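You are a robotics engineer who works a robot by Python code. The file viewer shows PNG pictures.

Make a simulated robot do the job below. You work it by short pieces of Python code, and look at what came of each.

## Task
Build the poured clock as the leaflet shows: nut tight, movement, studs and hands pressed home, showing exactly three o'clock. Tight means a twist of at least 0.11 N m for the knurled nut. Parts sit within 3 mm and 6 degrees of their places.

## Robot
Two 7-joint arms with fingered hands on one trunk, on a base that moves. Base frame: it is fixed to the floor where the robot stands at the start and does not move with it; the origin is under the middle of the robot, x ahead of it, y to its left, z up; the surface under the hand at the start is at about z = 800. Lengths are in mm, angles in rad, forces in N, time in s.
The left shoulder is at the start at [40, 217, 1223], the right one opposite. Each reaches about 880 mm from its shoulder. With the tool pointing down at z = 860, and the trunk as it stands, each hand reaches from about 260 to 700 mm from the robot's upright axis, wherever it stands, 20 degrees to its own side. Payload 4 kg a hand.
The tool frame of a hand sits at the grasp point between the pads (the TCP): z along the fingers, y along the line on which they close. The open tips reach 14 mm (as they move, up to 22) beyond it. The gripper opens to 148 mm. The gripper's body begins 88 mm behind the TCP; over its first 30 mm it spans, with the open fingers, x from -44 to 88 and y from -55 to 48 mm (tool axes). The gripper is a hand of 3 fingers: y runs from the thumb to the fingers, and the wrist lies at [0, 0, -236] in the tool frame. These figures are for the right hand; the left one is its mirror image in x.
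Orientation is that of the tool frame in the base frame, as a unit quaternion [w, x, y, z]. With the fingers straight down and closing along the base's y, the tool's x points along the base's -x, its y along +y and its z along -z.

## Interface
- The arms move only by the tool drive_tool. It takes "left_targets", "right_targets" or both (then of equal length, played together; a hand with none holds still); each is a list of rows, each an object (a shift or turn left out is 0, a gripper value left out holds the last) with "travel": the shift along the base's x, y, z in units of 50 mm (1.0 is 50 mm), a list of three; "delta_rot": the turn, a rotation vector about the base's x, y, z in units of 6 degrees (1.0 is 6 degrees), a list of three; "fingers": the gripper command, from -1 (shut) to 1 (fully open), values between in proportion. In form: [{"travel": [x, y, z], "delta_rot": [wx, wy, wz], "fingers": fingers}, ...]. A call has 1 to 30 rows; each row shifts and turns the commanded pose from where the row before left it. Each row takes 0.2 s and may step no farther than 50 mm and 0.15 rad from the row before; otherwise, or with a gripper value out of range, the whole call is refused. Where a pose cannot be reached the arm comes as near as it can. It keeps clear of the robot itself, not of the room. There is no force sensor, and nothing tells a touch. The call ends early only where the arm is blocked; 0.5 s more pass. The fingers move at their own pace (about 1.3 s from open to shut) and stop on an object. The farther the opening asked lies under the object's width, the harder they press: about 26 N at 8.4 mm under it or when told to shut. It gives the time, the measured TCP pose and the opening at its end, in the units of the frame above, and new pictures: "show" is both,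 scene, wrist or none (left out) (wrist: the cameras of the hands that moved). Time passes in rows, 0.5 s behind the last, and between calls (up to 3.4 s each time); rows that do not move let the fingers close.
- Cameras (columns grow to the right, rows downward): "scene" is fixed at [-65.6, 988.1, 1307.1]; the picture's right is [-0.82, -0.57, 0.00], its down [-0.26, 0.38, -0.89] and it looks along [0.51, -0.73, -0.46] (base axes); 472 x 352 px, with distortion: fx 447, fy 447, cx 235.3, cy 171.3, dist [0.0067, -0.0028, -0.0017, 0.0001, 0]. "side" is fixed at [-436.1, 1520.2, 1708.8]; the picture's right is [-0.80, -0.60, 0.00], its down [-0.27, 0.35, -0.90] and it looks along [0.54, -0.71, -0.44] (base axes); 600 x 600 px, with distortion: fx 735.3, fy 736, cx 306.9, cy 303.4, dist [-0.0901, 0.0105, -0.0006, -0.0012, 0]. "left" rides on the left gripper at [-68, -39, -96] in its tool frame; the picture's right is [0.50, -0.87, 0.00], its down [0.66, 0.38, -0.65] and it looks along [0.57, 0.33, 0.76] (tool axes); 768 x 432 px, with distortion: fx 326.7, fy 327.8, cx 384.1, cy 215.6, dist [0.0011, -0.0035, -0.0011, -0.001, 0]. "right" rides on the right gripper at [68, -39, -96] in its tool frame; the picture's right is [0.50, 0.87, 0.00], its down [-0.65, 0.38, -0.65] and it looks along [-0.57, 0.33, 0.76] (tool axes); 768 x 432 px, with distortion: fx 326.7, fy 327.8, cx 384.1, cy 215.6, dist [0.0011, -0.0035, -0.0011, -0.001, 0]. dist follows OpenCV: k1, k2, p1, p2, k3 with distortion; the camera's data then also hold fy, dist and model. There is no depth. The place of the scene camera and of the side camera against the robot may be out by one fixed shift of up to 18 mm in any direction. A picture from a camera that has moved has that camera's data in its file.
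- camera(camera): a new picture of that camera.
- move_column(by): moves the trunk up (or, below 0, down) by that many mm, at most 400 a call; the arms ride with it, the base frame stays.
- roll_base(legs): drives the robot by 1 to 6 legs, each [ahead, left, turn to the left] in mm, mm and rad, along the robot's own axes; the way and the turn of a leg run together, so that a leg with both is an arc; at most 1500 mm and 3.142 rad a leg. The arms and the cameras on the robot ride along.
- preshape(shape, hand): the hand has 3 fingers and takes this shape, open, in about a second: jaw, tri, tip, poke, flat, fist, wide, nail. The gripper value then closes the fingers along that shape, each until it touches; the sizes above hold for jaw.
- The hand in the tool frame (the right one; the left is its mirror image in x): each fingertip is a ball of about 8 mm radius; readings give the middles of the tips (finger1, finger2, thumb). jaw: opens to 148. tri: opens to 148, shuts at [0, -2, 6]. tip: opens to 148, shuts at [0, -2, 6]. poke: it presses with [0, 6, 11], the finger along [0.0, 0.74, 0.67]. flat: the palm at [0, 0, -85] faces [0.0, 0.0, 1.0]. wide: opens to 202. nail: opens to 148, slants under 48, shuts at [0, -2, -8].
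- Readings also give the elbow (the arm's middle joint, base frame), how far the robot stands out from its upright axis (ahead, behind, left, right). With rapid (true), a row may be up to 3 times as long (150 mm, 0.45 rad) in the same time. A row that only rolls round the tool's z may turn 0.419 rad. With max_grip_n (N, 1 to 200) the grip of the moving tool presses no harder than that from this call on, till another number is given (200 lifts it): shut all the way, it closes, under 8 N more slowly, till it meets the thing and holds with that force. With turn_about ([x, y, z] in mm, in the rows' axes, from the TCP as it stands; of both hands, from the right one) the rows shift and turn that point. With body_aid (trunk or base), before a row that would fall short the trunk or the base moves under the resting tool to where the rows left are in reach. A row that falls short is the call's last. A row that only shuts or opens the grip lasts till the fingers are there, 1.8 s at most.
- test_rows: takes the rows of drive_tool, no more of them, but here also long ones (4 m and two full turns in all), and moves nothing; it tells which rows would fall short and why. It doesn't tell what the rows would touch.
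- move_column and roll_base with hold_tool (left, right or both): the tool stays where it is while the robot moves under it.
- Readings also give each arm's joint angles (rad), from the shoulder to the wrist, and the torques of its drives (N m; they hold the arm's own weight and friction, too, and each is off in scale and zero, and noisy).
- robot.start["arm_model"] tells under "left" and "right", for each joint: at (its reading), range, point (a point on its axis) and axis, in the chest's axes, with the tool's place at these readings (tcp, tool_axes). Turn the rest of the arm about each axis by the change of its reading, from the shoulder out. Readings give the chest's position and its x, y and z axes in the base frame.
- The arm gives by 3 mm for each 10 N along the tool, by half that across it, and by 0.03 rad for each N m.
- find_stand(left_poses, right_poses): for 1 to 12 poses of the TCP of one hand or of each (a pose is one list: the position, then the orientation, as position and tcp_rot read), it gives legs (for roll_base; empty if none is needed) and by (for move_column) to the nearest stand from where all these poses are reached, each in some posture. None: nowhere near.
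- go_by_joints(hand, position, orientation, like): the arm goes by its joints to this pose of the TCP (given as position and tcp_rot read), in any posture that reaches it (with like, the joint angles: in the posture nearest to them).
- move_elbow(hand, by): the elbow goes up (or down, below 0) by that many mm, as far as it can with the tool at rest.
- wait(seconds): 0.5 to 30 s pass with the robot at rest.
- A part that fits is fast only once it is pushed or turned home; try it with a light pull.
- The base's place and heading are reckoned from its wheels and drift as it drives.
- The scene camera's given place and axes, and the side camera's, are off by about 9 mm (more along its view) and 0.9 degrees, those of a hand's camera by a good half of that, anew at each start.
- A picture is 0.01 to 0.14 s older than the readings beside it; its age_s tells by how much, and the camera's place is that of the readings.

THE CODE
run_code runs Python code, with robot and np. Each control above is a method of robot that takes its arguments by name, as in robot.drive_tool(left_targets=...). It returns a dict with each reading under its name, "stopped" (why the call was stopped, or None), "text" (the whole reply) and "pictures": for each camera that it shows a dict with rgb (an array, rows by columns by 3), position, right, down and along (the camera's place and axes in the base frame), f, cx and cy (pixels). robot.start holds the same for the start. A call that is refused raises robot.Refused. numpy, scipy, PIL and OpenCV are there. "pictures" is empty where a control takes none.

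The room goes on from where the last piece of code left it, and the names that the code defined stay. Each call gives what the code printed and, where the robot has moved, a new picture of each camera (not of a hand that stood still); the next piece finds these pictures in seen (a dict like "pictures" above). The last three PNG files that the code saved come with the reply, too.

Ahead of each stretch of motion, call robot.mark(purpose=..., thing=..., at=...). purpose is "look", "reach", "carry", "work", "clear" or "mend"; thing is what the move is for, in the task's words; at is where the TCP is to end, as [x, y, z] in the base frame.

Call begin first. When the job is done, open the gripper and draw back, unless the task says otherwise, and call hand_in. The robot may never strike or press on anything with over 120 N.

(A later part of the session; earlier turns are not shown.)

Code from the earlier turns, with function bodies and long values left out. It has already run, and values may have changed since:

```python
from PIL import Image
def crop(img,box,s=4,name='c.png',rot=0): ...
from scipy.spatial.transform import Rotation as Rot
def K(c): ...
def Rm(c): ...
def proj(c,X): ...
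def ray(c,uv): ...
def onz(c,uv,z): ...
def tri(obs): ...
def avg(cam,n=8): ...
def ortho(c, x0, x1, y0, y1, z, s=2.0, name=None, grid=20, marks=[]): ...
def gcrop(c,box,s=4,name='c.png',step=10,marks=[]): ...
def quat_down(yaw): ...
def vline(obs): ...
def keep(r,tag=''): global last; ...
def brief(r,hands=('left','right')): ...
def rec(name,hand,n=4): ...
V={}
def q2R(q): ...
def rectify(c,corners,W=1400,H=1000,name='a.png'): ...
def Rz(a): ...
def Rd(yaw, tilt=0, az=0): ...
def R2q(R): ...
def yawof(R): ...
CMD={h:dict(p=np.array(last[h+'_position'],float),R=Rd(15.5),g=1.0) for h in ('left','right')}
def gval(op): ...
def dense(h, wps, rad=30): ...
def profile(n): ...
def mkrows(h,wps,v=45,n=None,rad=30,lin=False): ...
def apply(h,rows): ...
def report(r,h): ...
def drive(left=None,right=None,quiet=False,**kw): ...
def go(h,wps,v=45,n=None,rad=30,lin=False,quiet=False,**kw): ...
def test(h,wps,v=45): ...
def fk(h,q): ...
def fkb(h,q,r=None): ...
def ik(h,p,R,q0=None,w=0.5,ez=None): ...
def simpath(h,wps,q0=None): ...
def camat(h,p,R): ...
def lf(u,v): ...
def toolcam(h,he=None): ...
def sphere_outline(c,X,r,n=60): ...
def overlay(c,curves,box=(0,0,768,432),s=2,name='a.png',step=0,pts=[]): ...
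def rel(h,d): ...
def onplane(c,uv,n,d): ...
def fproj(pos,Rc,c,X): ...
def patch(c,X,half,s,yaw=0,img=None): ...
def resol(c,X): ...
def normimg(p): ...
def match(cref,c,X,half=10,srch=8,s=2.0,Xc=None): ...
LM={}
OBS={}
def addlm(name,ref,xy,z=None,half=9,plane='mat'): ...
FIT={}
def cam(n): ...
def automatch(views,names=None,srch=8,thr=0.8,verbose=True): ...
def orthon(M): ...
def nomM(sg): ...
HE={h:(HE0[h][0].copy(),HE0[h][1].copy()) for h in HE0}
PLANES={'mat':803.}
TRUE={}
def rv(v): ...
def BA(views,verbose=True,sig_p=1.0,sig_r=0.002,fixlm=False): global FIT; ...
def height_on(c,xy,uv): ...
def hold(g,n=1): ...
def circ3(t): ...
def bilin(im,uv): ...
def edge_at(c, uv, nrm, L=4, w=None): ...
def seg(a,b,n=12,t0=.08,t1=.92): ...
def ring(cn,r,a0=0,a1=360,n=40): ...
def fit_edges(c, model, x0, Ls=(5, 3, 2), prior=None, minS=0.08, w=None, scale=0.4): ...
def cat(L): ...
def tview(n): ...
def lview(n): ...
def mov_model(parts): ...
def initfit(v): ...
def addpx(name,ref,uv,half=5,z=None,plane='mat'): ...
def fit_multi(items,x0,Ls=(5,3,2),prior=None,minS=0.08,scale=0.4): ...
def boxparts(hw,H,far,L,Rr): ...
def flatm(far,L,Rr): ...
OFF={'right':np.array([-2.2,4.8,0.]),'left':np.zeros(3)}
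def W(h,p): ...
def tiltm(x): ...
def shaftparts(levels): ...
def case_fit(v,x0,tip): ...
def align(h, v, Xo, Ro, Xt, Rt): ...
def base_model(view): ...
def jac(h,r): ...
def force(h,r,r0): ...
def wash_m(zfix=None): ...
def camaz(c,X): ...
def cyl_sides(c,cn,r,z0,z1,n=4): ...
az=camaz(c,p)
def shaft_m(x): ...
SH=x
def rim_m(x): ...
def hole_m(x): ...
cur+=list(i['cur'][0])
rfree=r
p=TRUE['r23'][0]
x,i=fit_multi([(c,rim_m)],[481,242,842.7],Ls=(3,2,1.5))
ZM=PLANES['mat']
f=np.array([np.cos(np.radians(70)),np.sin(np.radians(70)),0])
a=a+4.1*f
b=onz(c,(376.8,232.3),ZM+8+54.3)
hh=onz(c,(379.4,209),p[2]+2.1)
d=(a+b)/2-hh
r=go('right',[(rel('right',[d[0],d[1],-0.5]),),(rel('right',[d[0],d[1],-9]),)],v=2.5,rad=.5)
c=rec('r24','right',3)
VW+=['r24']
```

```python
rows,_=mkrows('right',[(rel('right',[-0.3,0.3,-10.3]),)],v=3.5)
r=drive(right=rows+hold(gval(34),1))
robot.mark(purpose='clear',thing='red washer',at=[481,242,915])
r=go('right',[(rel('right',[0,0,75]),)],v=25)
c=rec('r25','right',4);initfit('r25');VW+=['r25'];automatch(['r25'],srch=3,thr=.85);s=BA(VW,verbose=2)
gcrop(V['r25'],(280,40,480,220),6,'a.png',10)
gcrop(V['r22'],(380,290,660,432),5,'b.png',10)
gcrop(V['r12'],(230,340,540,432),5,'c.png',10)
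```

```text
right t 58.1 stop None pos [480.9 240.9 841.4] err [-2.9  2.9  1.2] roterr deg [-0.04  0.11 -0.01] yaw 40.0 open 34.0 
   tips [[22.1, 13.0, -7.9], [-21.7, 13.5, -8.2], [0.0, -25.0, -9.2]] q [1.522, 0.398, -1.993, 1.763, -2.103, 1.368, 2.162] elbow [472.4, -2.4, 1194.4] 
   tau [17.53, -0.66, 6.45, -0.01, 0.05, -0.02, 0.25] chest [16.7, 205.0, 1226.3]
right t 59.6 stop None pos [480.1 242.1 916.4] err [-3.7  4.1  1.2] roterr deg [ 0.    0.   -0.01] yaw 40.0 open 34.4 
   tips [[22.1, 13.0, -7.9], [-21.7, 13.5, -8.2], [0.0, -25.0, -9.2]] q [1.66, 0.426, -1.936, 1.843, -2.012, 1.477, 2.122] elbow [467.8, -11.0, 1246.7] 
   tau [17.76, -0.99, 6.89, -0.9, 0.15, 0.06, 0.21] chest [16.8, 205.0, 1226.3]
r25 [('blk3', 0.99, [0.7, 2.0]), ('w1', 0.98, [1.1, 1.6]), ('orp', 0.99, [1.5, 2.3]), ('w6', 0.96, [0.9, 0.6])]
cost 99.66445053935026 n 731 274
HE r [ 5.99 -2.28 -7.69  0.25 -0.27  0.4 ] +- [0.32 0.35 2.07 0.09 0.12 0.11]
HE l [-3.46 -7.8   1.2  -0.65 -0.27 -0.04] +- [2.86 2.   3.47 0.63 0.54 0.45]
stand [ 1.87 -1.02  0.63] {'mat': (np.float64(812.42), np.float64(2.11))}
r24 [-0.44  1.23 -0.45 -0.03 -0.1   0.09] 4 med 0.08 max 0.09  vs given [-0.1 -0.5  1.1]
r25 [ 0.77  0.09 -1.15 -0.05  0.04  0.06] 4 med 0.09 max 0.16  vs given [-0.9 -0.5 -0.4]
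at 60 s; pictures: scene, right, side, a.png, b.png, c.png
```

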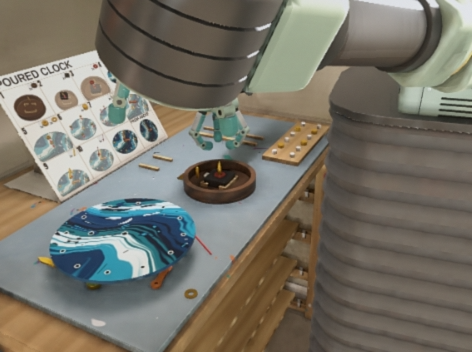

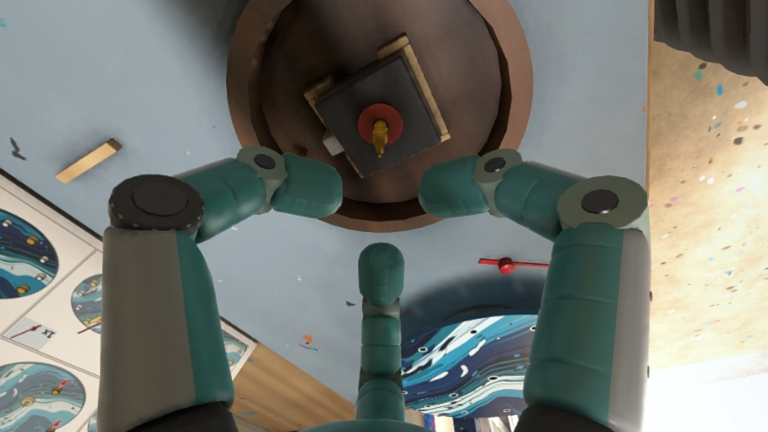

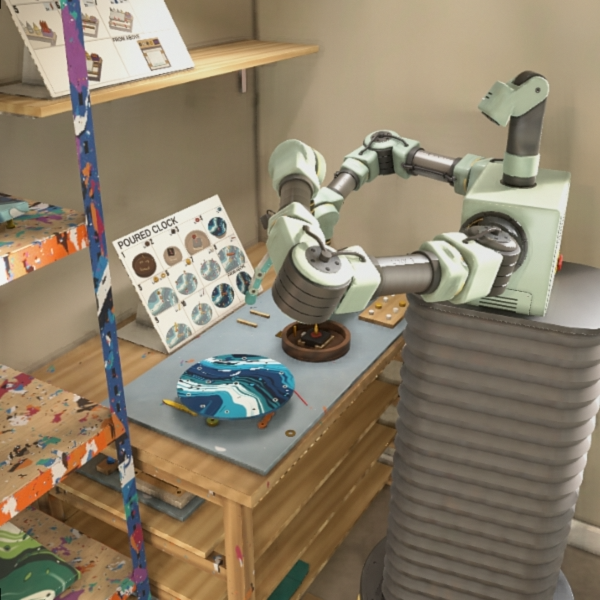

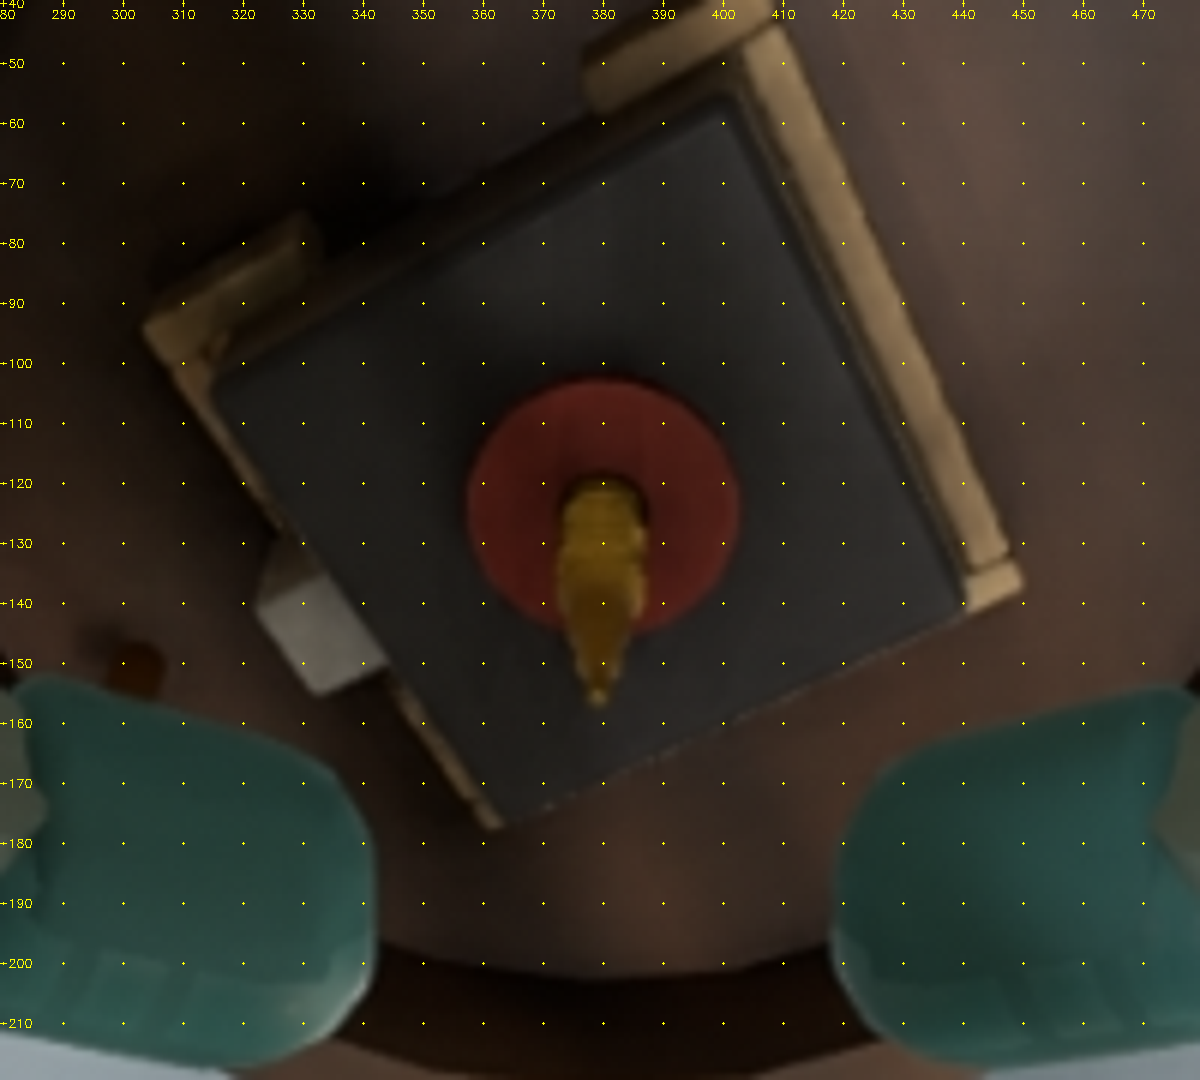

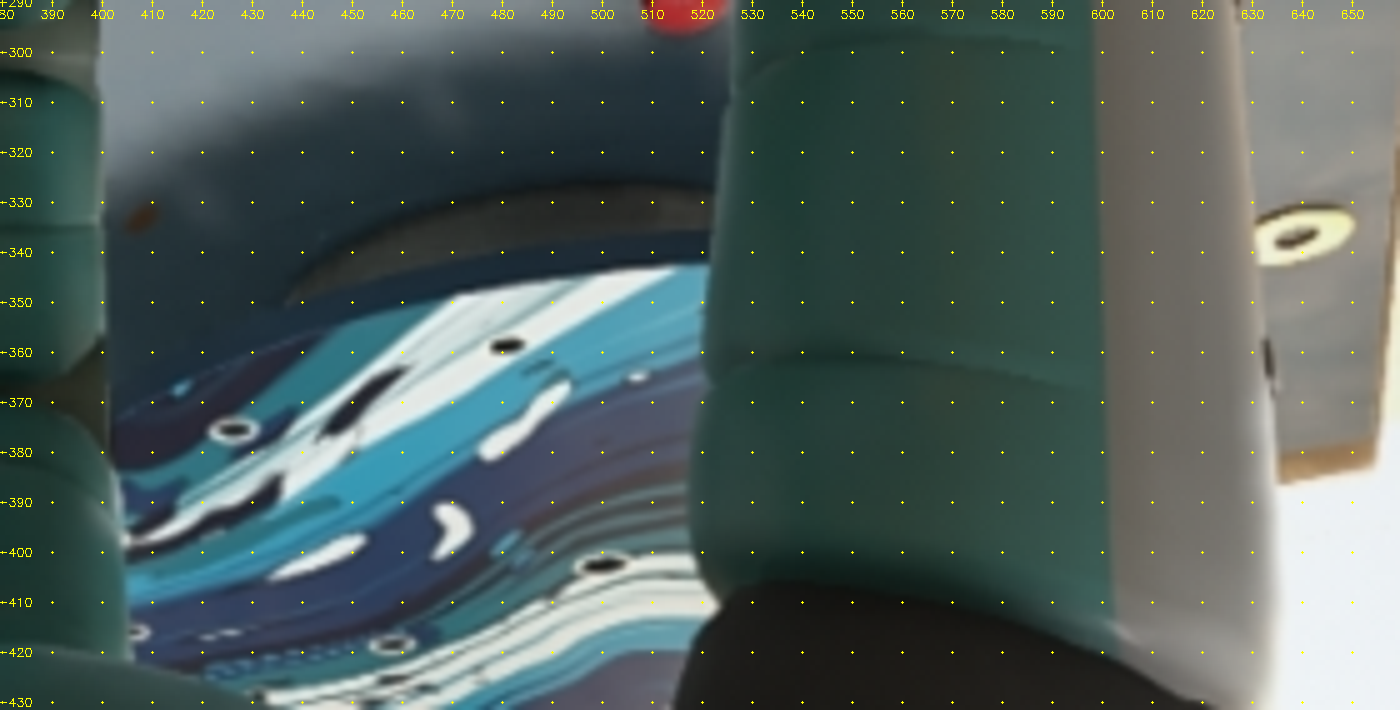

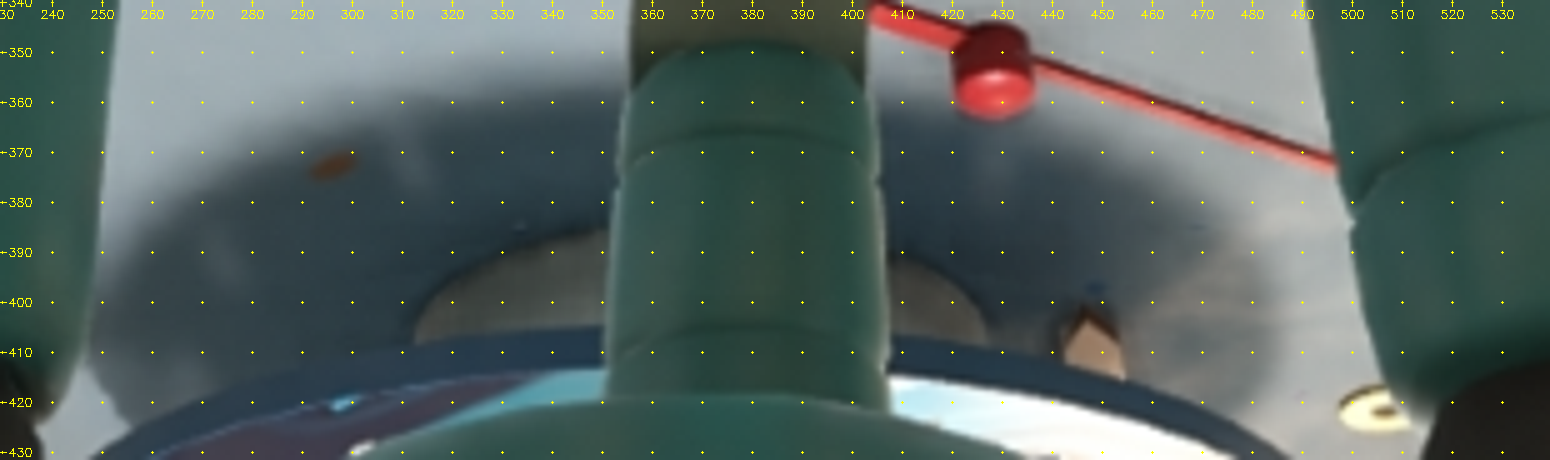

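```python
ims=[ortho(cam(k),320,600,430,710,858,2.6,None,20) for k in ('r1','r25','sc0','l0')]
Image.fromarray(np.vstack([np.hstack(ims[:2]),np.hstack(ims[2:])])).save('c.png')
```

```text
at 60 s; pictures: c.png
```

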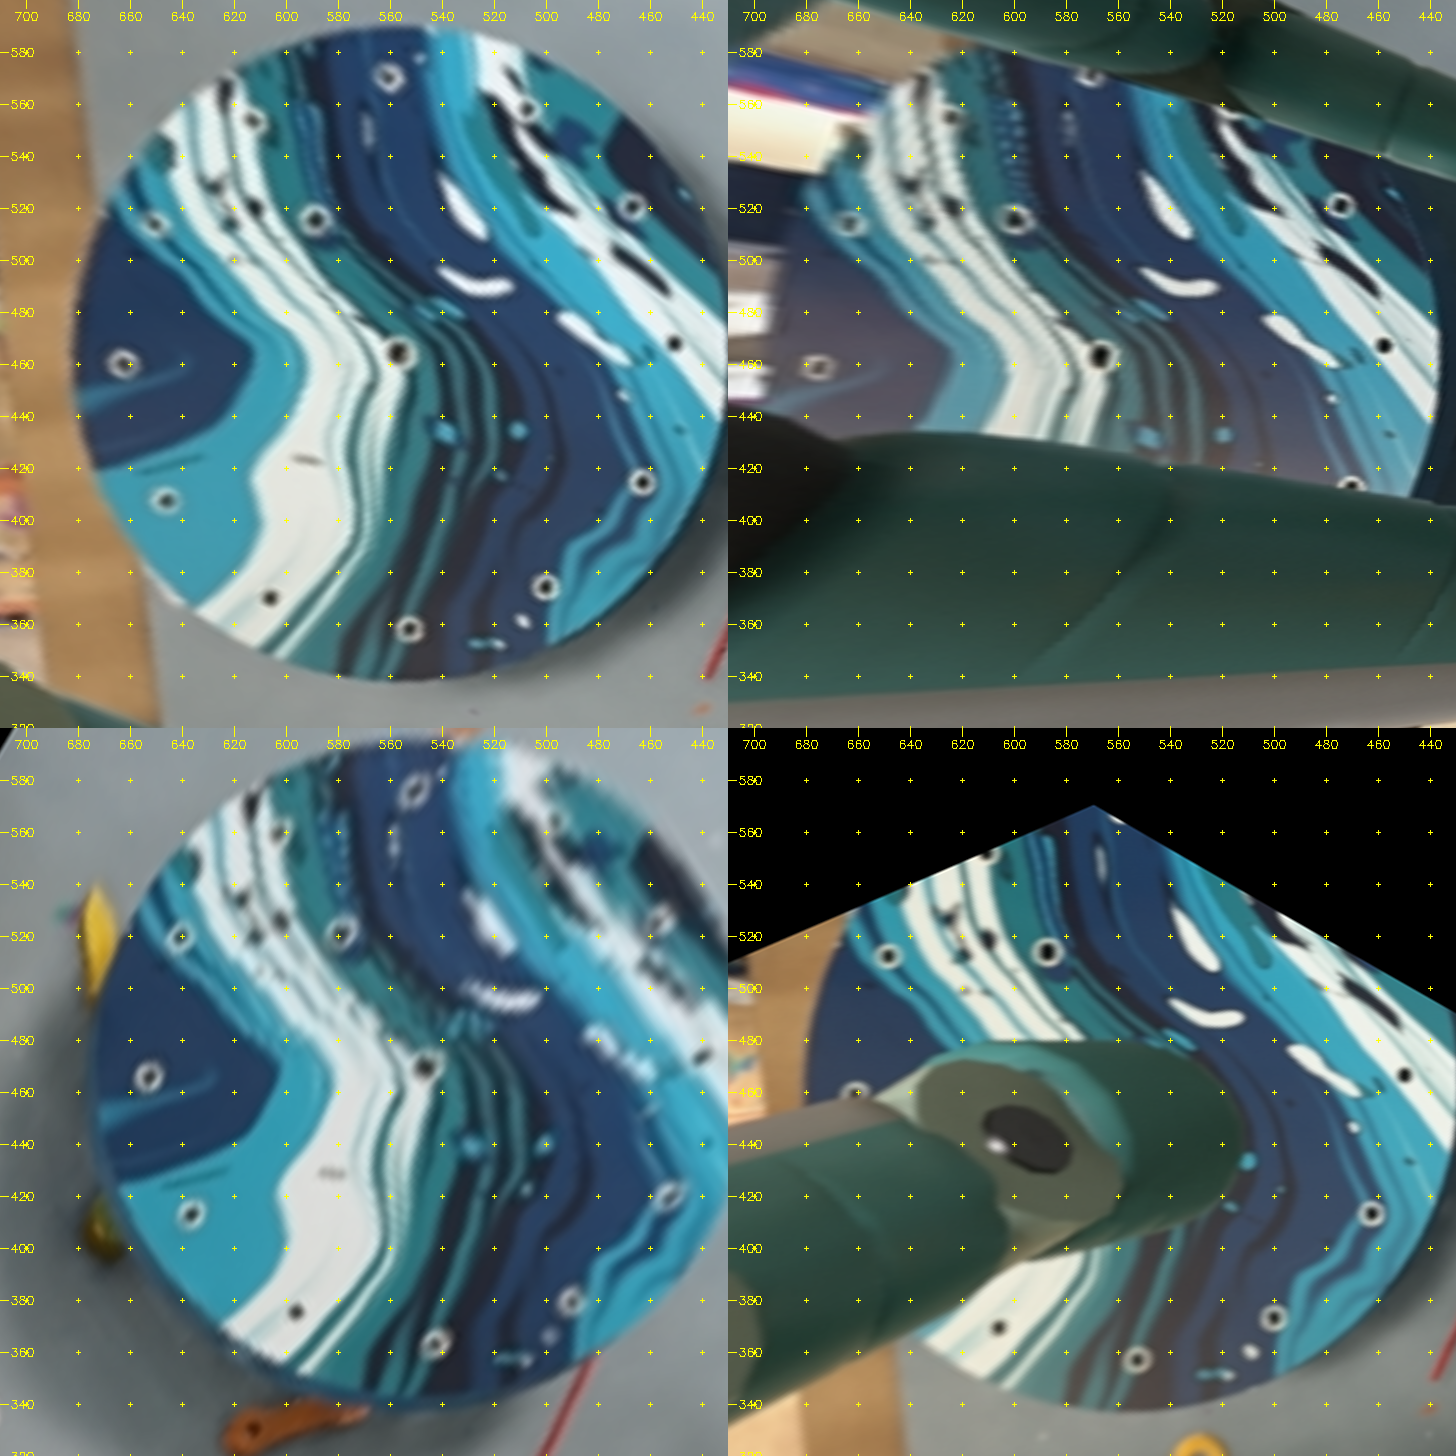

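```python
PLANES['dial']=864.
c1=cam('r1')
ctr=np.array([464.3,557.0]);pts={'dC':(464.3,557),'dL':(515.7,588.6)}
for k in range(12):
    a=np.radians(31.7-30*k);pts['d%d'%(k or 12)]=tuple(ctr+106.3*np.array([np.cos(a),np.sin(a)]))
for n,xy in pts.items():
    uv=proj(c1,[xy[0],xy[1],858])[0];addpx(n,'r1',uv,9,plane='dial')
DN=list(pts)
automatch(['r10','r22','r23','r25','sc0','sd0','l0','r0'],DN,srch=5,thr=.8)
s=BA(VW,verbose=1)
print({n:LM[n]['X'].round(1).tolist() for n in DN})
```

```text
r10 [('d12', 0.94, [0.0, -2.2]), ('d1', 0.82, [-0.2, -1.1]), ('d2', 0.96, [0.2, -1.4]), ('d3', 0.95, [0.0, -1.3]), ('d8', 0.89, [0.8, -2.3])]
r22 [('dC', 0.88, [0.2, -1.1]), ('dL', 0.88, [0.3, -0.6]), ('d3', 0.96, [0.2, -0.7]), ('d4', 0.98, [0.6, -0.6])]
r23 [('d3', 0.93, [0.1, -0.7]), ('d4', 0.95, [0.5, -0.6])]
r25 [('dC', 0.91, [-0.1, -0.4]), ('dL', 0.89, [0.0, -0.1]), ('d12', 0.96, [-0.1, 0.2]), ('d3', 0.97, [0.0, -0.3]), ('d4', 0.98, [0.3, -0.4]), ('d10', 0.83, [-0.1, 0.2]), ('d11', 0.91, [0.0, 0.1])]
sc0 [('dC', 0.93, [0.3, 0.2]), ('dL', 0.88, [0.6, 0.3]), ('d12', 0.94, [1.1, 0.5]), ('d2', 0.95, [1.7, 0.3]), ('d3', 0.9, [0.6, -0.3]), ('d4', 0.92, [-0.2, 0.6]), ('d5', 0.9, [0.2, 0.2]), ('d6', 0.96, [-0.2, 0.5]), ('d7', 0.95, [0.1, 0.2]), ('d8', 0.99, [0.0, 0.6]), ('d9', 0.91, [0.1, 0.8]), ('d10', 0.92, [0.4, 0.7]), ('d11', 0.9, [0.3, 0.8])]
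sd0 [('dC', 0.88, [-0.1, 0.4]), ('dL', 0.88, [-0.6, 0.5]), ('d12', 0.94, [0.0, 0.9]), ('d1', 0.86, [-0.4, 2.1]), ('d2', 0.93, [0.7, -0.2]), ('d3', 0.88, [0.6, -0.1]), ('d4', 0.95, [-0.4, -0.0]), ('d5', 0.91, [-0.6, 0.6]), ('d6', 0.95, [-0.8, 1.0]), ('d7', 0.92, [-0.7, 0.3]), ('d8', 0.96, [-0.6, 0.8]), ('d9', 0.88, [-0.7, 0.9]), ('d10', 0.92, [-0.9, 1.0]), ('d11', 0.89, [-0.6, 1.5])]
l0 [('dL', 0.92, [-0.6, -2.3]), ('d4', 0.98, [-0.2, -0.9]), ('d5', 0.97, [0.0, -0.5]), ('d6', 0.96, [0.3, -0.3]), ('d7', 0.96, [0.5, -0.3]), ('d8', 0.98, [0.8, -0.7]), ('d11', 0.93, [-0.3, -2.7])]
r0 [('d8', 0.97, [0.1, -0.1])]
cost 105.48428747873807 n 879 317
HE r [ 5.98 -2.29 -7.32  0.26 -0.25  0.37] +- [0.31 0.33 2.   0.08 0.11 0.1 ]
HE l [-1.4  -8.29 -0.85 -1.23 -0.15  0.31] +- [1.6  1.43 2.39 0.34 0.31 0.3 ]
stand [ 2.12 -1.21  0.65] {'mat': (np.float64(812.06), np.float64(2.04)), 'dial': (np.float64(863.29), np.float64(2.03))}
sc0 [-7.42 -6.28 10.14  0.25 -1.05 -0.82] 28 med 0.14 max 1.22 
sd0 [-16.86  -1.89   6.62  -0.32   1.18   0.21] 29 med 0.18 max 0.79 
l0 [-1.17 -0.4  -0.71  0.04 -0.05 -0.02] 11 med 0.13 max 0.19  vs given [ 1.3 -0.6  0.6]
l1 [-1.44 -0.17  0.71  0.04  0.11  0.07] 1 med 0.10 max 0.10  vs given [ 1.2  0.8 -0.5]
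r0 [ 0.77  0.78 -0.11  0.08  0.    0.2 ] 27 med 0.17 max 0.90  vs given [-0.8  0.2 -0.6]
r1 [ 0.27  0.56  0.33  0.04  0.04 -0.01] 33 med 0.08 max 1.84  vs given [-0.  -0.   0.5]
r2 [-0.22  0.49 -0.38 -0.07  0.09 -0.13] 1 med 0.09 max 0.09  vs given [-0.5 -0.4  0. ]
r3 [-1.59 -0.26 -0.43 -0.26 -0.08 -0.01] 7 med 0.08 max 0.53  vs given [-0.  -1.2 -0.2]
r4 [0.9  0.22 0.86 0.05 0.03 0.17] 2 med 0.25 max 0.30  vs given [-0.3 -1.   0.8]
r5 [-0.75  0.59  0.54  0.05  0.11  0.24] 5 med 0.06 max 0.15  vs given [ 0.3  0.3 -0.9]
r7 [ 0.46  0.42 -0.37 -0.05  0.03  0.16] 9 med 0.10 max 0.17  vs given [-0.5 -0.7  0.5]
r8 [ 1.43  0.31  0.73 -0.02 -0.1   0.16] 8 med 0.08 max 0.19  vs given [0.  0.  0.4]
r9 [-0.13  0.29 -0.66  0.17  0.11  0.18] 6 med 0.07 max 0.18  vs given [ 0.6  0.1 -0.7]
r10 [ 0.91  0.32 -0.29  0.1   0.04 -0.13] 9 med 0.07 max 0.30  vs given [-0.4 -1.8  0.4]
r11 [ 0.62  0.18 -0.37 -0.06  0.01 -0.07] 4 med 0.09 max 0.15  vs given [0.8 0.2 0.9]
r12 [ 1.19  1.79 -0.49 -0.15 -0.04 -0.14] 4 med 0.18 max 0.61  vs given [-1.5 -1.1 -0.2]
r13 [ 1.19  0.71 -0.07 -0.05  0.13 -0.16] 3 med 0.10 max 0.16  vs given [-1.2 -1.  -0.8]
r14 [ 0.83  1.01  0.58  0.05 -0.09  0.06] 3 med 0.07 max 0.16  vs given [-0.6 -0.3  0.8]
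r15 [ 0.82  0.42 -0.7   0.03 -0.08  0.11] 15 med 0.13 max 0.27  vs given [ 0.1 -0.5 -0.1]
r16 [ 1.19 -0.32  1.14  0.12 -0.03  0.12] 9 med 0.06 max 0.20  vs given [-0.5 -0.6 -0.2]
r17 [ 0.42  0.83 -0.15  0.08  0.04  0.09] 5 med 0.11 max 0.36  vs given [-0.  -0.4  0.2]
r18 [-0.09  1.92  0.29  0.1  -0.03  0.13] 3 med 0.10 max 0.21  vs given [-1.1 -1.2  0.6]
r19 [-0.16  0.74 -0.02 -0.    0.06  0.15] 3 med 0.16 max 0.17  vs given [-0.9 -0.8 -1. ]
r22 [ 0.13 -0.35  0.4   0.02 -0.11  0.08] 7 med 0.10 max 0.18  vs given [-0.1 -0.1  0.3]
r23 [-0.59 -0.35 -0.15 -0.03 -0.11 -0.02] 6 med 0.04 max 0.11  vs given [-0.2 -0.1 -0.4]
r24 [-0.41  1.25 -0.5  -0.03 -0.11  0.09] 4 med 0.08 max 0.09  vs given [-0.1 -0.4  1.1]
r25 [ 0.87  0.21 -1.24 -0.08  0.04  0.04] 11 med 0.06 max 0.17  vs given [-0.8 -0.4 -0.5]
{'dC': [462.9, 552.4, 863.3], 'dL': [513.7, 583.6, 863.3], 'd12': [552.5, 607.8, 863.3], 'd1': [568.0, 556.1, 863.3], 'd2': [555.8, 502.7, 863.3], 'd3': [518.2, 462.9, 863.3], 'd4': [466.3, 447.3, 863.3], 'd5': [413.1, 460.0, 863.3], 'd6': [373.5, 497.4, 863.3], 'd7': [358.0, 549.4, 863.3], 'd8': [370.6, 602.4, 863.3], 'd9': [407.7, 642.0, 863.3], 'd10': [459.7, 657.6, 863.3], 'd11': [512.8, 645.1, 863.3]}
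at 60 s; pictures: none, as the robot has not moved
```

```python
# pin the gauge: mat height from the touches
import inspect
_src_prior=811.8
LM['gauge']=dict(X=np.array([0,0,811.8]),ref=None,half=0,plane=None);LM.pop('gauge')
def regauge(z=811.8):
    dz=z-PLANES['mat']
    for p in PLANES: PLANES[p]+=dz
    for n in LM: LM[n]['X'][2]+=dz
    for v in FIT: FIT[v]=(FIT[v][0]+[0,0,dz],FIT[v][1])
    for h in HE: HE[h]=(HE[h][0]-[0,0,dz],HE[h][1])
_BA=BA
def BA(views,verbose=True,**kw):
    s=_BA(views,verbose,**kw);regauge();return s
regauge();ZM=PLANES['mat']
def base2(view):
    c=cam(view);az=camaz(c,np.array([481,242,842.]))
    def m(x):
        R=Rz(x[2]);zb=ZM+18;ho,hi=32.85,28.58
        L=[seg((-ho,-30,zb),(-ho,30,zb),14),seg((-31,-ho,zb),(-17,-ho,zb),5),seg((17,-ho,zb),(31,-ho,zb),5),seg((ho,-31,zb),(ho,-20,zb),4)]
        P_,T_=cat(L);P_=P_@R.T+[x[0],x[1],0];T_=T_@R.T
        return cat([(P_,T_),ring((x[0],x[1],ZM+29.5),84.65,az+45,az+100,14),ring((x[0],x[1],ZM+29.5),84.65,az-100,az-45,14),ring((x[0],x[1],ZM+29.5),84.65,az+160,az+200,10)])
    return c,m
B2,i=fit_multi([base2(v) for v in ('r22','r25')],[481.4,242,7.5],Ls=(3,2,1.5),minS=.06);print(B2.round(2),i['med'],i['sd'].round(2))
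print('pin',tri([(cam('r23'),(272.5,234)),(cam('r24'),(270,246.5))]),onz(cam('r24'),(270,246.5),ZM+35.2))
DC=np.array([*LM['dC']['X'][:2],PLANES['dial']-6]);DTH=np.degrees(np.arctan2(*(LM['d12']['X']-LM['d6']['X'])[1::-1]));print(DC,DTH)
HB={'right':(np.array([.866,-.5,0]),210.),'left':(np.array([0,1.,0]),90.)}
TIP=dict(r=56.,z=6.,h=12.,rho=128.8,tilt=22.)
def hookpose(h,C,phi,gap=0,dz=0):
    b,az0=HB[h];R=Rd(phi-az0,TIP['tilt'],phi+180)
    e=np.array([np.cos(np.radians(phi)),np.sin(np.radians(phi)),0])
    mid=np.array(C)+e*(np.sqrt(TIP['rho']**2-(TIP['r']*.866)**2)+gap)+[0,0,-TIP['h']+dz]
    return mid-R@(b*TIP['r']/2+[0,0,TIP['z']]),R
PHI=-75.
BC=np.array([B2[0],B2[1],ZM+30])
OFF['left']=np.array(last['left_position'])-CMD['left']['p'];print(OFF, CMD['left'])
for h,ph in (('right',PHI),('left',PHI+180)):
    wp=[]
    for C,a,g,dz in [(DC,0,18,45),(DC,0,18,0),(DC,0,-3,0),(DC,0,-3,40),(BC,-24,-3,55),(BC,-24,-3,0)]:
        p,R=hookpose(h,C,ph+a,g,dz);wp.append((W(h,p),R));print(h,p.round(1))
    rows=[]
    save=dict(CMD[h])
    for w in wp:
        rr,_=mkrows(h,[w],v=48,lin=True);rows+=rr;apply(h,rr)
    CMD[h]=save
    print(len(rows),robot.test_rows(**{h+'_targets':rows})['text'])
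    q=None
    for w in wp:
        q,e,el=ik(h,w[0],w[1],q);print('  ',q.round(2),round(e,1),el.round())
```

```text
[481.45 241.87   8.35] 0.18703453400383285 [0.03 0.05 0.1 ]
pin (array([544.35047967, 253.82725948, 841.45207091]), [0.1, 0.1]) [539.8780524  249.24289801 847.        ]
[462.89790426 552.35557414 857.02972635] 31.672445276435017
{'right': array([-2.8,  4.8,  0. ]), 'left': array([-0.4,  2.3, -0.8])} {'p': array([ 284.4,  570.8, 1135. ]), 'R': array([[-0.96363045, -0.26723838,  0.        ],
       [-0.26723838,  0.96363045,  0.        ],
       [ 0.        ,  0.        , -1.        ]]), 'g': 1.0}
right [492.3 442.6 906.1]
right [492.3 442.6 861.1]
right [486.9 462.9 861.1]
right [486.9 462.9 901.1]
right [467.  150.4 900.9]
right [467.  150.4 845.9]
17 every row is in reach
right fingertips at the last pose, as now bent (base frame): [[443.0, 139.0, 849.0], [470.0, 171.0, 863.0], [486.0, 132.0, 850.0]]
   [ 1.46  0.13 -1.74  1.33 -1.82  1.2   1.36] 0.0 [ 464.   84. 1179.]
   [ 1.38  0.12 -1.76  1.27 -1.84  1.14  1.34] 0.0 [ 458.   89. 1150.]
   [ 1.38  0.06 -1.75  1.21 -1.84  1.15  1.34] 0.0 [ 453.  109. 1148.]
   [ 1.45  0.08 -1.73  1.27 -1.82  1.2   1.36] 0.0 [ 459.  104. 1174.]
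   [ 1.4   0.97 -1.73  2.15 -2.18  1.18  1.85] 0.0 [ 403. -210. 1177.]
   [ 1.28  0.95 -1.75  2.08 -2.26  1.08  1.87] 0.0 [ 402. -203. 1147.]
left [433.5 662.1 906.1]
left [433.5 662.1 861.1]
left [438.9 641.8 861.1]
left [438.9 641.8 901.1]
left [495.9 333.3 900.9]
left [495.9 333.3 845.9]
18 every row is in reach
left fingertips at the last pose, as now bent (base frame): [[568.0, 359.0, 825.0], [428.0, 381.0, 825.0], [480.0, 258.0, 872.0]]
   [ 1.16  0.94 -1.24  1.37 -1.93  1.65 -1.72] 0.0 [ 133.  751. 1147.]
   [ 1.08  0.91 -1.23  1.31 -1.92  1.56 -1.74] 0.0 [ 135.  743. 1125.]
   [ 1.08  0.89 -1.23  1.36 -1.94  1.55 -1.68] 0.0 [ 141.  740. 1122.]
   [ 1.15  0.92 -1.23  1.41 -1.94  1.63 -1.66] 0.0 [ 139.  747. 1142.]
   [ 1.23  0.32 -1.36  1.43 -2.09  1.66 -1.45] 0.0 [ 296.  597. 1118.]
   [ 1.14  0.3  -1.38  1.35 -2.11  1.58 -1.49] 0.0 [ 289.  587. 1088.]
at 60 s; pictures: scene, side
```

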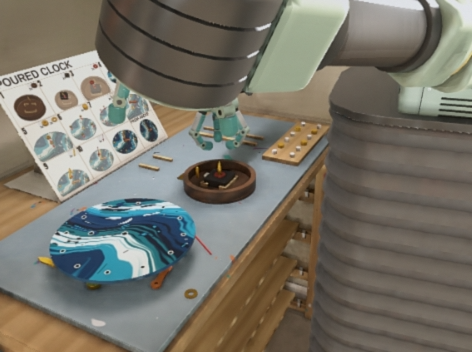

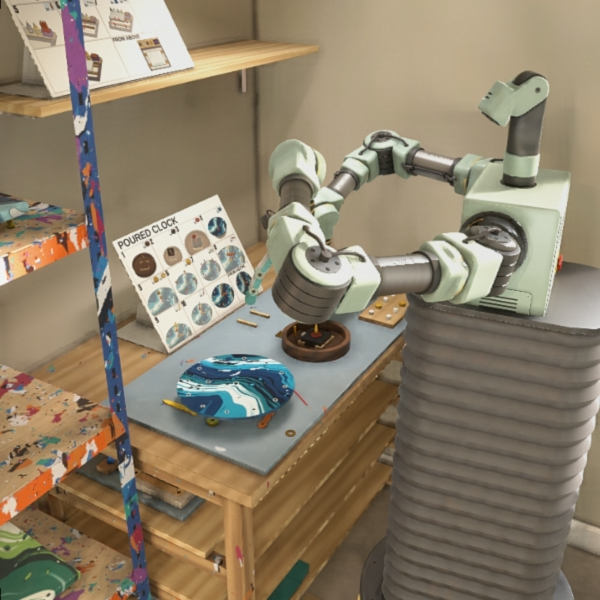

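```python
print('baseboard',onz(cam('sc0'),(325,314),0),onz(cam('sc0'),(340,319),0),onz(cam('sd0'),(425,493),0))
print('corner',vline([(cam('sc0'),(163,50)),(cam('sd0'),(257,150)),(cam('r3'),(318,400)),(cam('r2'),(20,160))]))
print('table right edge',onz(cam('r0'),[(211,20),(203,140),(195,262)],ZM-4))
gcrop(V['r24'],(245,205,305,265),12,'a.png',5)
gcrop(V['r3'],(0,0,460,432),2.5,'b.png',50)
```

```text
baseboard [ 389.77014007 -312.73774603    0.        ] [ 329.80753837 -320.5468986     0.        ] [ 3.99365462e+02 -3.09539920e+02 -2.27373675e-13]
corner [1065.79886305 -223.61923345]
table right edge [[ 505.82887472 -284.60948205  807.8       ]
 [ 704.00328658 -258.24454527  807.8       ]
 [1051.9671615  -211.71041357  807.8       ]]
at 60 s; pictures: a.png, b.png
```

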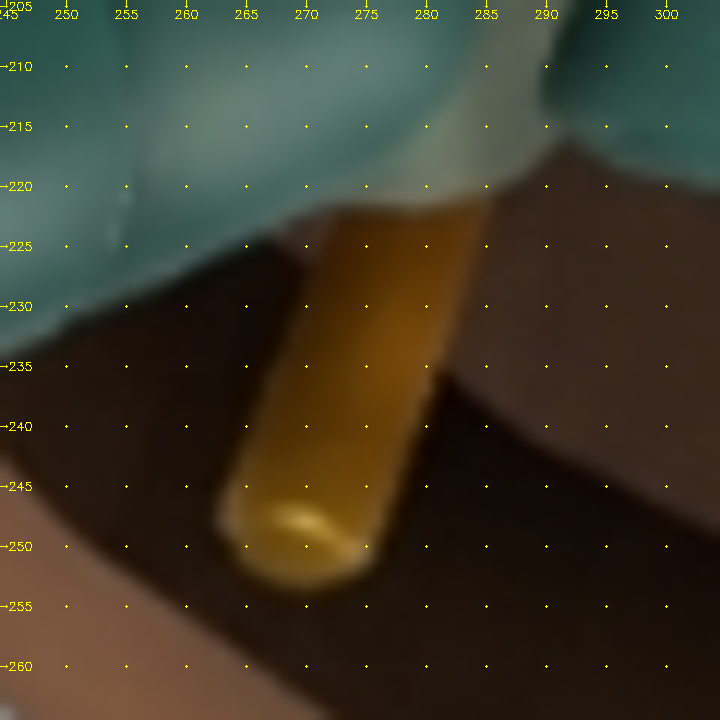

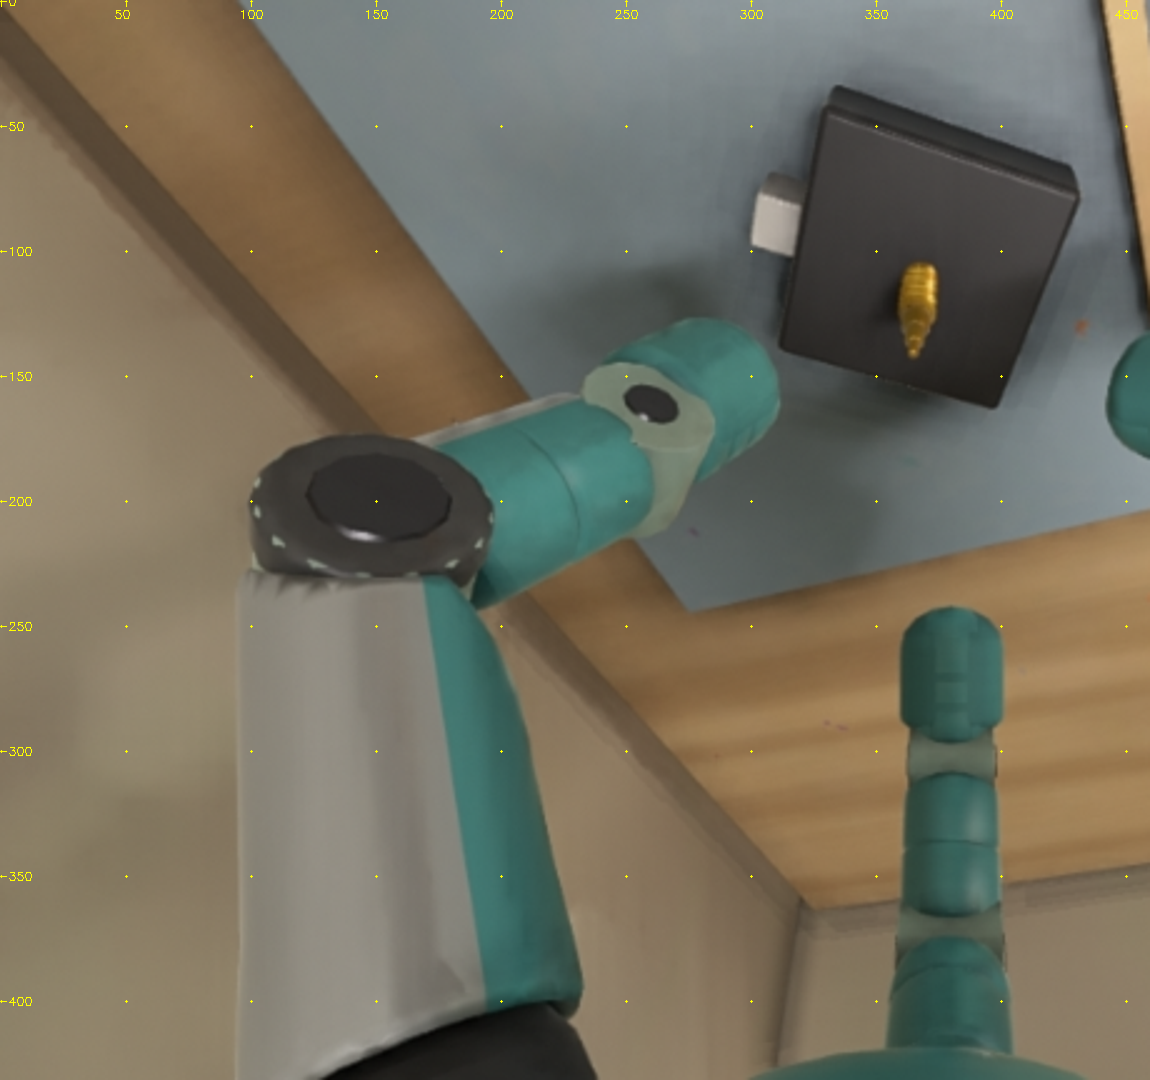

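```python
def both(wl,wr,v=45,rad=30,gl=None,gr=None,n=None,**kw):
    n=n or max(len(mkrows('left',wl,v,rad=rad)[0]),len(mkrows('right',wr,v,rad=rad)[0]))
    L,_=mkrows('left',wl,n=n,rad=rad);R_,_=mkrows('right',wr,n=n,rad=rad)
    for rows,g in ((L,gl),(R_,gr)):
        if g is not None:
            for w in rows: w['fingers']=g
    return drive(left=L,right=R_,**kw)
robot.mark(purpose='reach',thing='dial',at=[492,443,906])
r=keep(robot.preshape(shape='nail',hand='left'))
pl,Rl=hookpose('left',DC,PHI+180,18,45);pr,Rr=hookpose('right',DC,PHI,18,45)
r=both([(W('left',pl),Rl)],[(W('right',(pr+[481,242,915])/2+[0,0,15]),Rd(58,10,105)),(W('right',pr),Rr)],v=35,gl=gval(96),gr=gval(96),max_grip_n=20)
for h,n in (('right','r26'),('left','l2')):
    c=rec(n,h,4);initfit(n);VW.append(n)
automatch(['r26','l2'],srch=6,thr=.85);s=BA(VW,verbose=2)
```

```text
left t 63.3 stop None pos [430.  664.5 905.6] err [-3.9  4.7 -1.3] roterr deg [0.13 0.03 0.11] yaw 15.1 open 96.0 
   tips [[-48.2, 27.7, 5.4], [48.8, 26.9, 5.7], [-0.7, -56.4, 6.1]] q [1.183, 0.97, -1.271, 1.408, -1.901, 1.63, -1.709] elbow [121.2, 768.9, 1145.0] 
   tau [15.29, 4.84, 7.29, 1.28, 0.28, -0.08, -0.02] chest [17.9, 205.2, 1224.1]
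right t 63.3 stop None pos [491.6 440.4 906.2] err [-3.5  2.6  0.1] roterr deg [-0.02  0.18 -0.2 ] yaw 74.8 open 97.0 
   tips [[48.9, 28.5, 6.3], [-47.9, 29.0, 5.9], [-0.4, -56.4, 6.2]] q [1.487, 0.133, -1.763, 1.361, -1.799, 1.176, 1.405] elbow [459.4, 99.1, 1185.8] 
   tau [18.9, -0.99, 6.93, -0.4, 0.12, -0.28, 0.25] chest [17.9, 205.2, 1224.1]
r26 [('dL', 0.87, [0.2, -0.5]), ('d12', 0.98, [0.2, -0.3]), ('d1', 0.97, [0.0, -1.0]), ('d2', 0.86, [-0.1, -0.7]), ('d3', 0.93, [0.3, -0.5]), ('d4', 0.91, [0.4, -0.6]), ('d5', 0.86, [0.5, -1.0]), ('d8', 0.97, [0.2, -1.1]), ('d11', 0.88, [-0.3, -0.5])]
l2 [('red2', 0.96, [0.4, 0.5]), ('w4', 0.9, [-0.1, 1.3]), ('dC', 0.92, [0.1, 0.4]), ('d5', 0.96, [0.4, 0.6]), ('d6', 0.96, [0.3, 0.6]), ('d8', 0.98, [0.3, 0.8]), ('d9', 0.91, [0.4, 1.0])]
cost 112.30496259126149 n 935 329
HE r [ 5.95 -2.29 -6.18  0.24 -0.23  0.36] +- [0.3  0.32 1.3  0.07 0.1  0.09]
HE l [-1.26 -8.42  0.65 -1.2  -0.14  0.34] +- [1.05 0.98 1.42 0.22 0.18 0.17]
stand [ 2.41 -1.28  0.66] {'mat': (np.float64(810.86), np.float64(1.35)), 'dial': (np.float64(862.07), np.float64(1.33))}
r26 [ 0.45  1.2   0.44 -0.02 -0.05 -0.19] 9 med 0.11 max 0.23  vs given [-0.5 -0.9 -0.3]
l2 [-0.97  0.19  0.69 -0.09  0.03 -0.09] 7 med 0.08 max 0.26  vs given [ 0.6 -0.8 -0.8]
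at 63 s; pictures: scene, right, left, side
```

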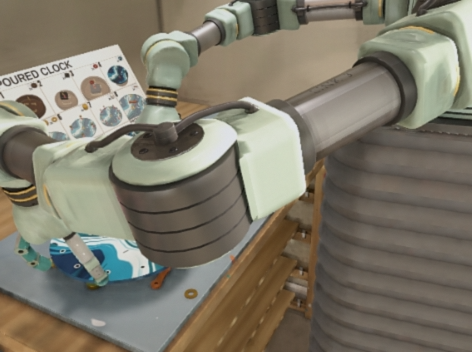

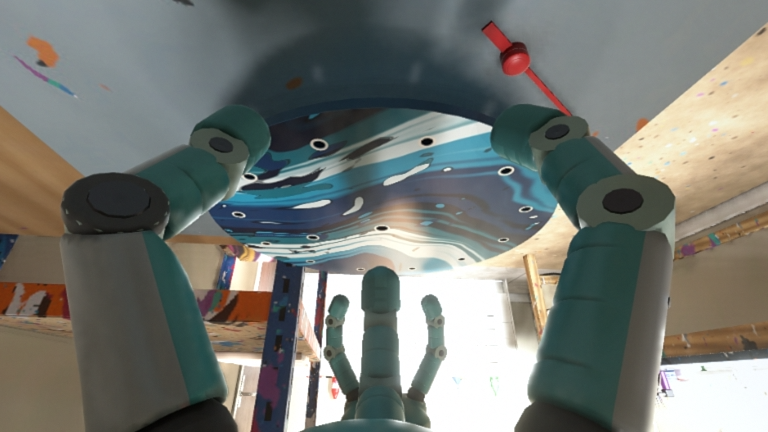

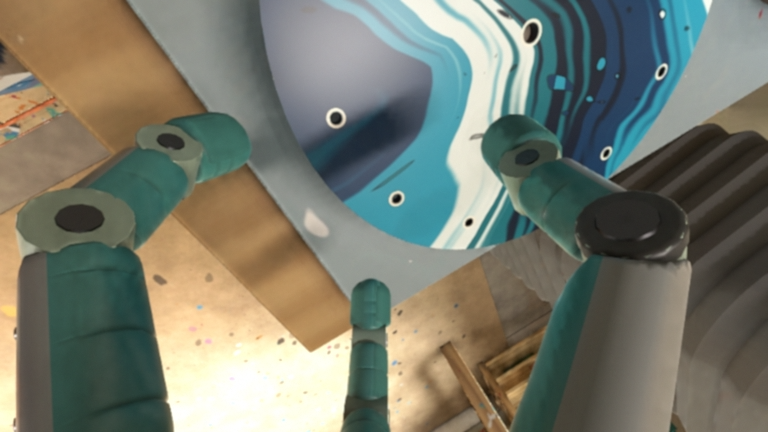

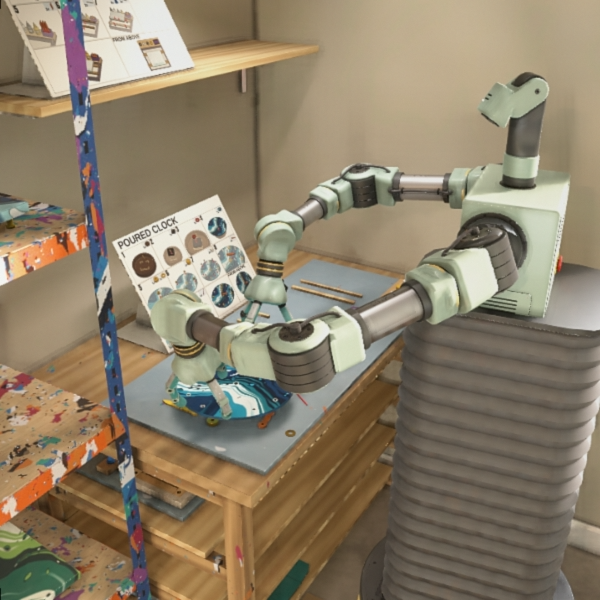

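```python
DC=np.array([*LM['dC']['X'][:2],PLANES['dial']-6]);print(DC)
for h,n in (('right','r26'),('left','l2')):
    OFF[h]=TRUE[n][0]-CMD[h]['p'];print(h,OFF[h].round(1),np.degrees(Rot.from_matrix(TRUE[n][1]@CMD[h]['R'].T).as_rotvec()).round(2))
def hp(h,C,phi,gap,dz):
    p,R=hookpose(h,C,phi+(180 if h=='left' else 0),gap,dz);return (W(h,p),R)
robot.mark(purpose='reach',thing='dial',at=[488,457,861])
r=both([hp('left',DC,PHI,15,3),hp('left',DC,PHI,3,0)],[hp('right',DC,PHI,15,3),hp('right',DC,PHI,3,0)],v=12,rad=8);rfree=r
for h,n in (('right','r27'),('left','l3')):
    c=rec(n,h,3);initfit(n);VW.append(n)
automatch(['r27','l3'],srch=3,thr=.85);s=BA(VW,verbose=2)
def tipsw(n):
    p,R=TRUE[n];return V[n]['tips']@R.T+p
for n in ('r27','l3'):
    T=tipsw(n);print(n,'radius',np.linalg.norm(T[:,:2]-LM['dC']['X'][:2],axis=1).round(1),'z',(T[:,2]-(PLANES['dial']-6)).round(1))
```

```text
[462.90509944 552.13815248 857.00904366]
right [-3.   3.8  0.6] [-0.03  0.15 -0.31]
left [-4.9  4.9 -0.6] [0.07 0.04 0.06]
left t 65.3 stop None pos [440.3 646.  861.3] err [-1.9  3.5 -0.3] roterr deg [ 0.11  0.11 -0.03] yaw 15.0 open 96.0 
   tips [[-48.2, 27.7, 5.4], [48.8, 26.9, 5.7], [-0.7, -56.4, 6.1]] q [1.107, 0.906, -1.272, 1.365, -1.911, 1.536, -1.674] elbow [135.6, 757.3, 1122.1] 
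   tau [15.86, 5.47, 6.99, 1.5, 0.35, 0.01, -0.01] chest [18.0, 205.1, 1224.1]
right t 65.3 stop None pos [489.4 456.7 860.6] err [-2.1  3.6  0.1] roterr deg [-0.01  0.2  -0.29] yaw 74.7 open 97.0 
   tips [[48.9, 28.5, 6.3], [-47.9, 29.0, 5.9], [-0.4, -56.4, 6.2]] q [1.401, 0.073, -1.782, 1.257, -1.824, 1.124, 1.384] elbow [452.5, 118.4, 1154.6] 
   tau [18.97, -2.32, 6.85, 0.1, 0.1, -0.29, 0.3] chest [18.0, 205.1, 1224.1]
r27 [('d12', 0.93, [0.5, 1.5]), ('d1', 0.95, [0.7, 1.1]), ('d2', 0.97, [0.6, 0.9]), ('d3', 0.9, [0.3, 0.7]), ('d8', 0.9, [-0.4, 0.2])]
l3 [('dC', 0.94, [0.2, -0.4]), ('d5', 0.96, [0.1, -0.2]), ('d8', 0.98, [0.2, -0.2]), ('d9', 0.91, [0.3, -0.2])]
cost 115.6819602371969 n 977 341
HE r [ 5.96 -2.31 -6.31  0.26 -0.22  0.34] +- [0.3  0.31 1.16 0.07 0.09 0.08]
HE l [-1.23 -8.34  0.39 -1.23 -0.13  0.34] +- [0.9  0.92 1.22 0.2  0.17 0.15]
stand [ 2.38 -1.31  0.66] {'mat': (np.float64(811.07), np.float64(1.2)), 'dial': (np.float64(862.29), np.float64(1.18))}
r27 [-0.31  0.41 -0.03 -0.08 -0.05 -0.03] 5 med 0.08 max 0.27  vs given [-0.  -0.2 -0.9]
l3 [-0.73  0.48 -0.55  0.12 -0.   -0.06] 4 med 0.06 max 0.08  vs given [0.3 0.2 0.4]
r27 radius [131.2  44.3 131.8] z [-12.7  19.  -12.8]
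l3 radius [130.9 129.1  42.8] z [-11.6 -11.5  19. ]
at 65 s; pictures: scene, right, left, side
```

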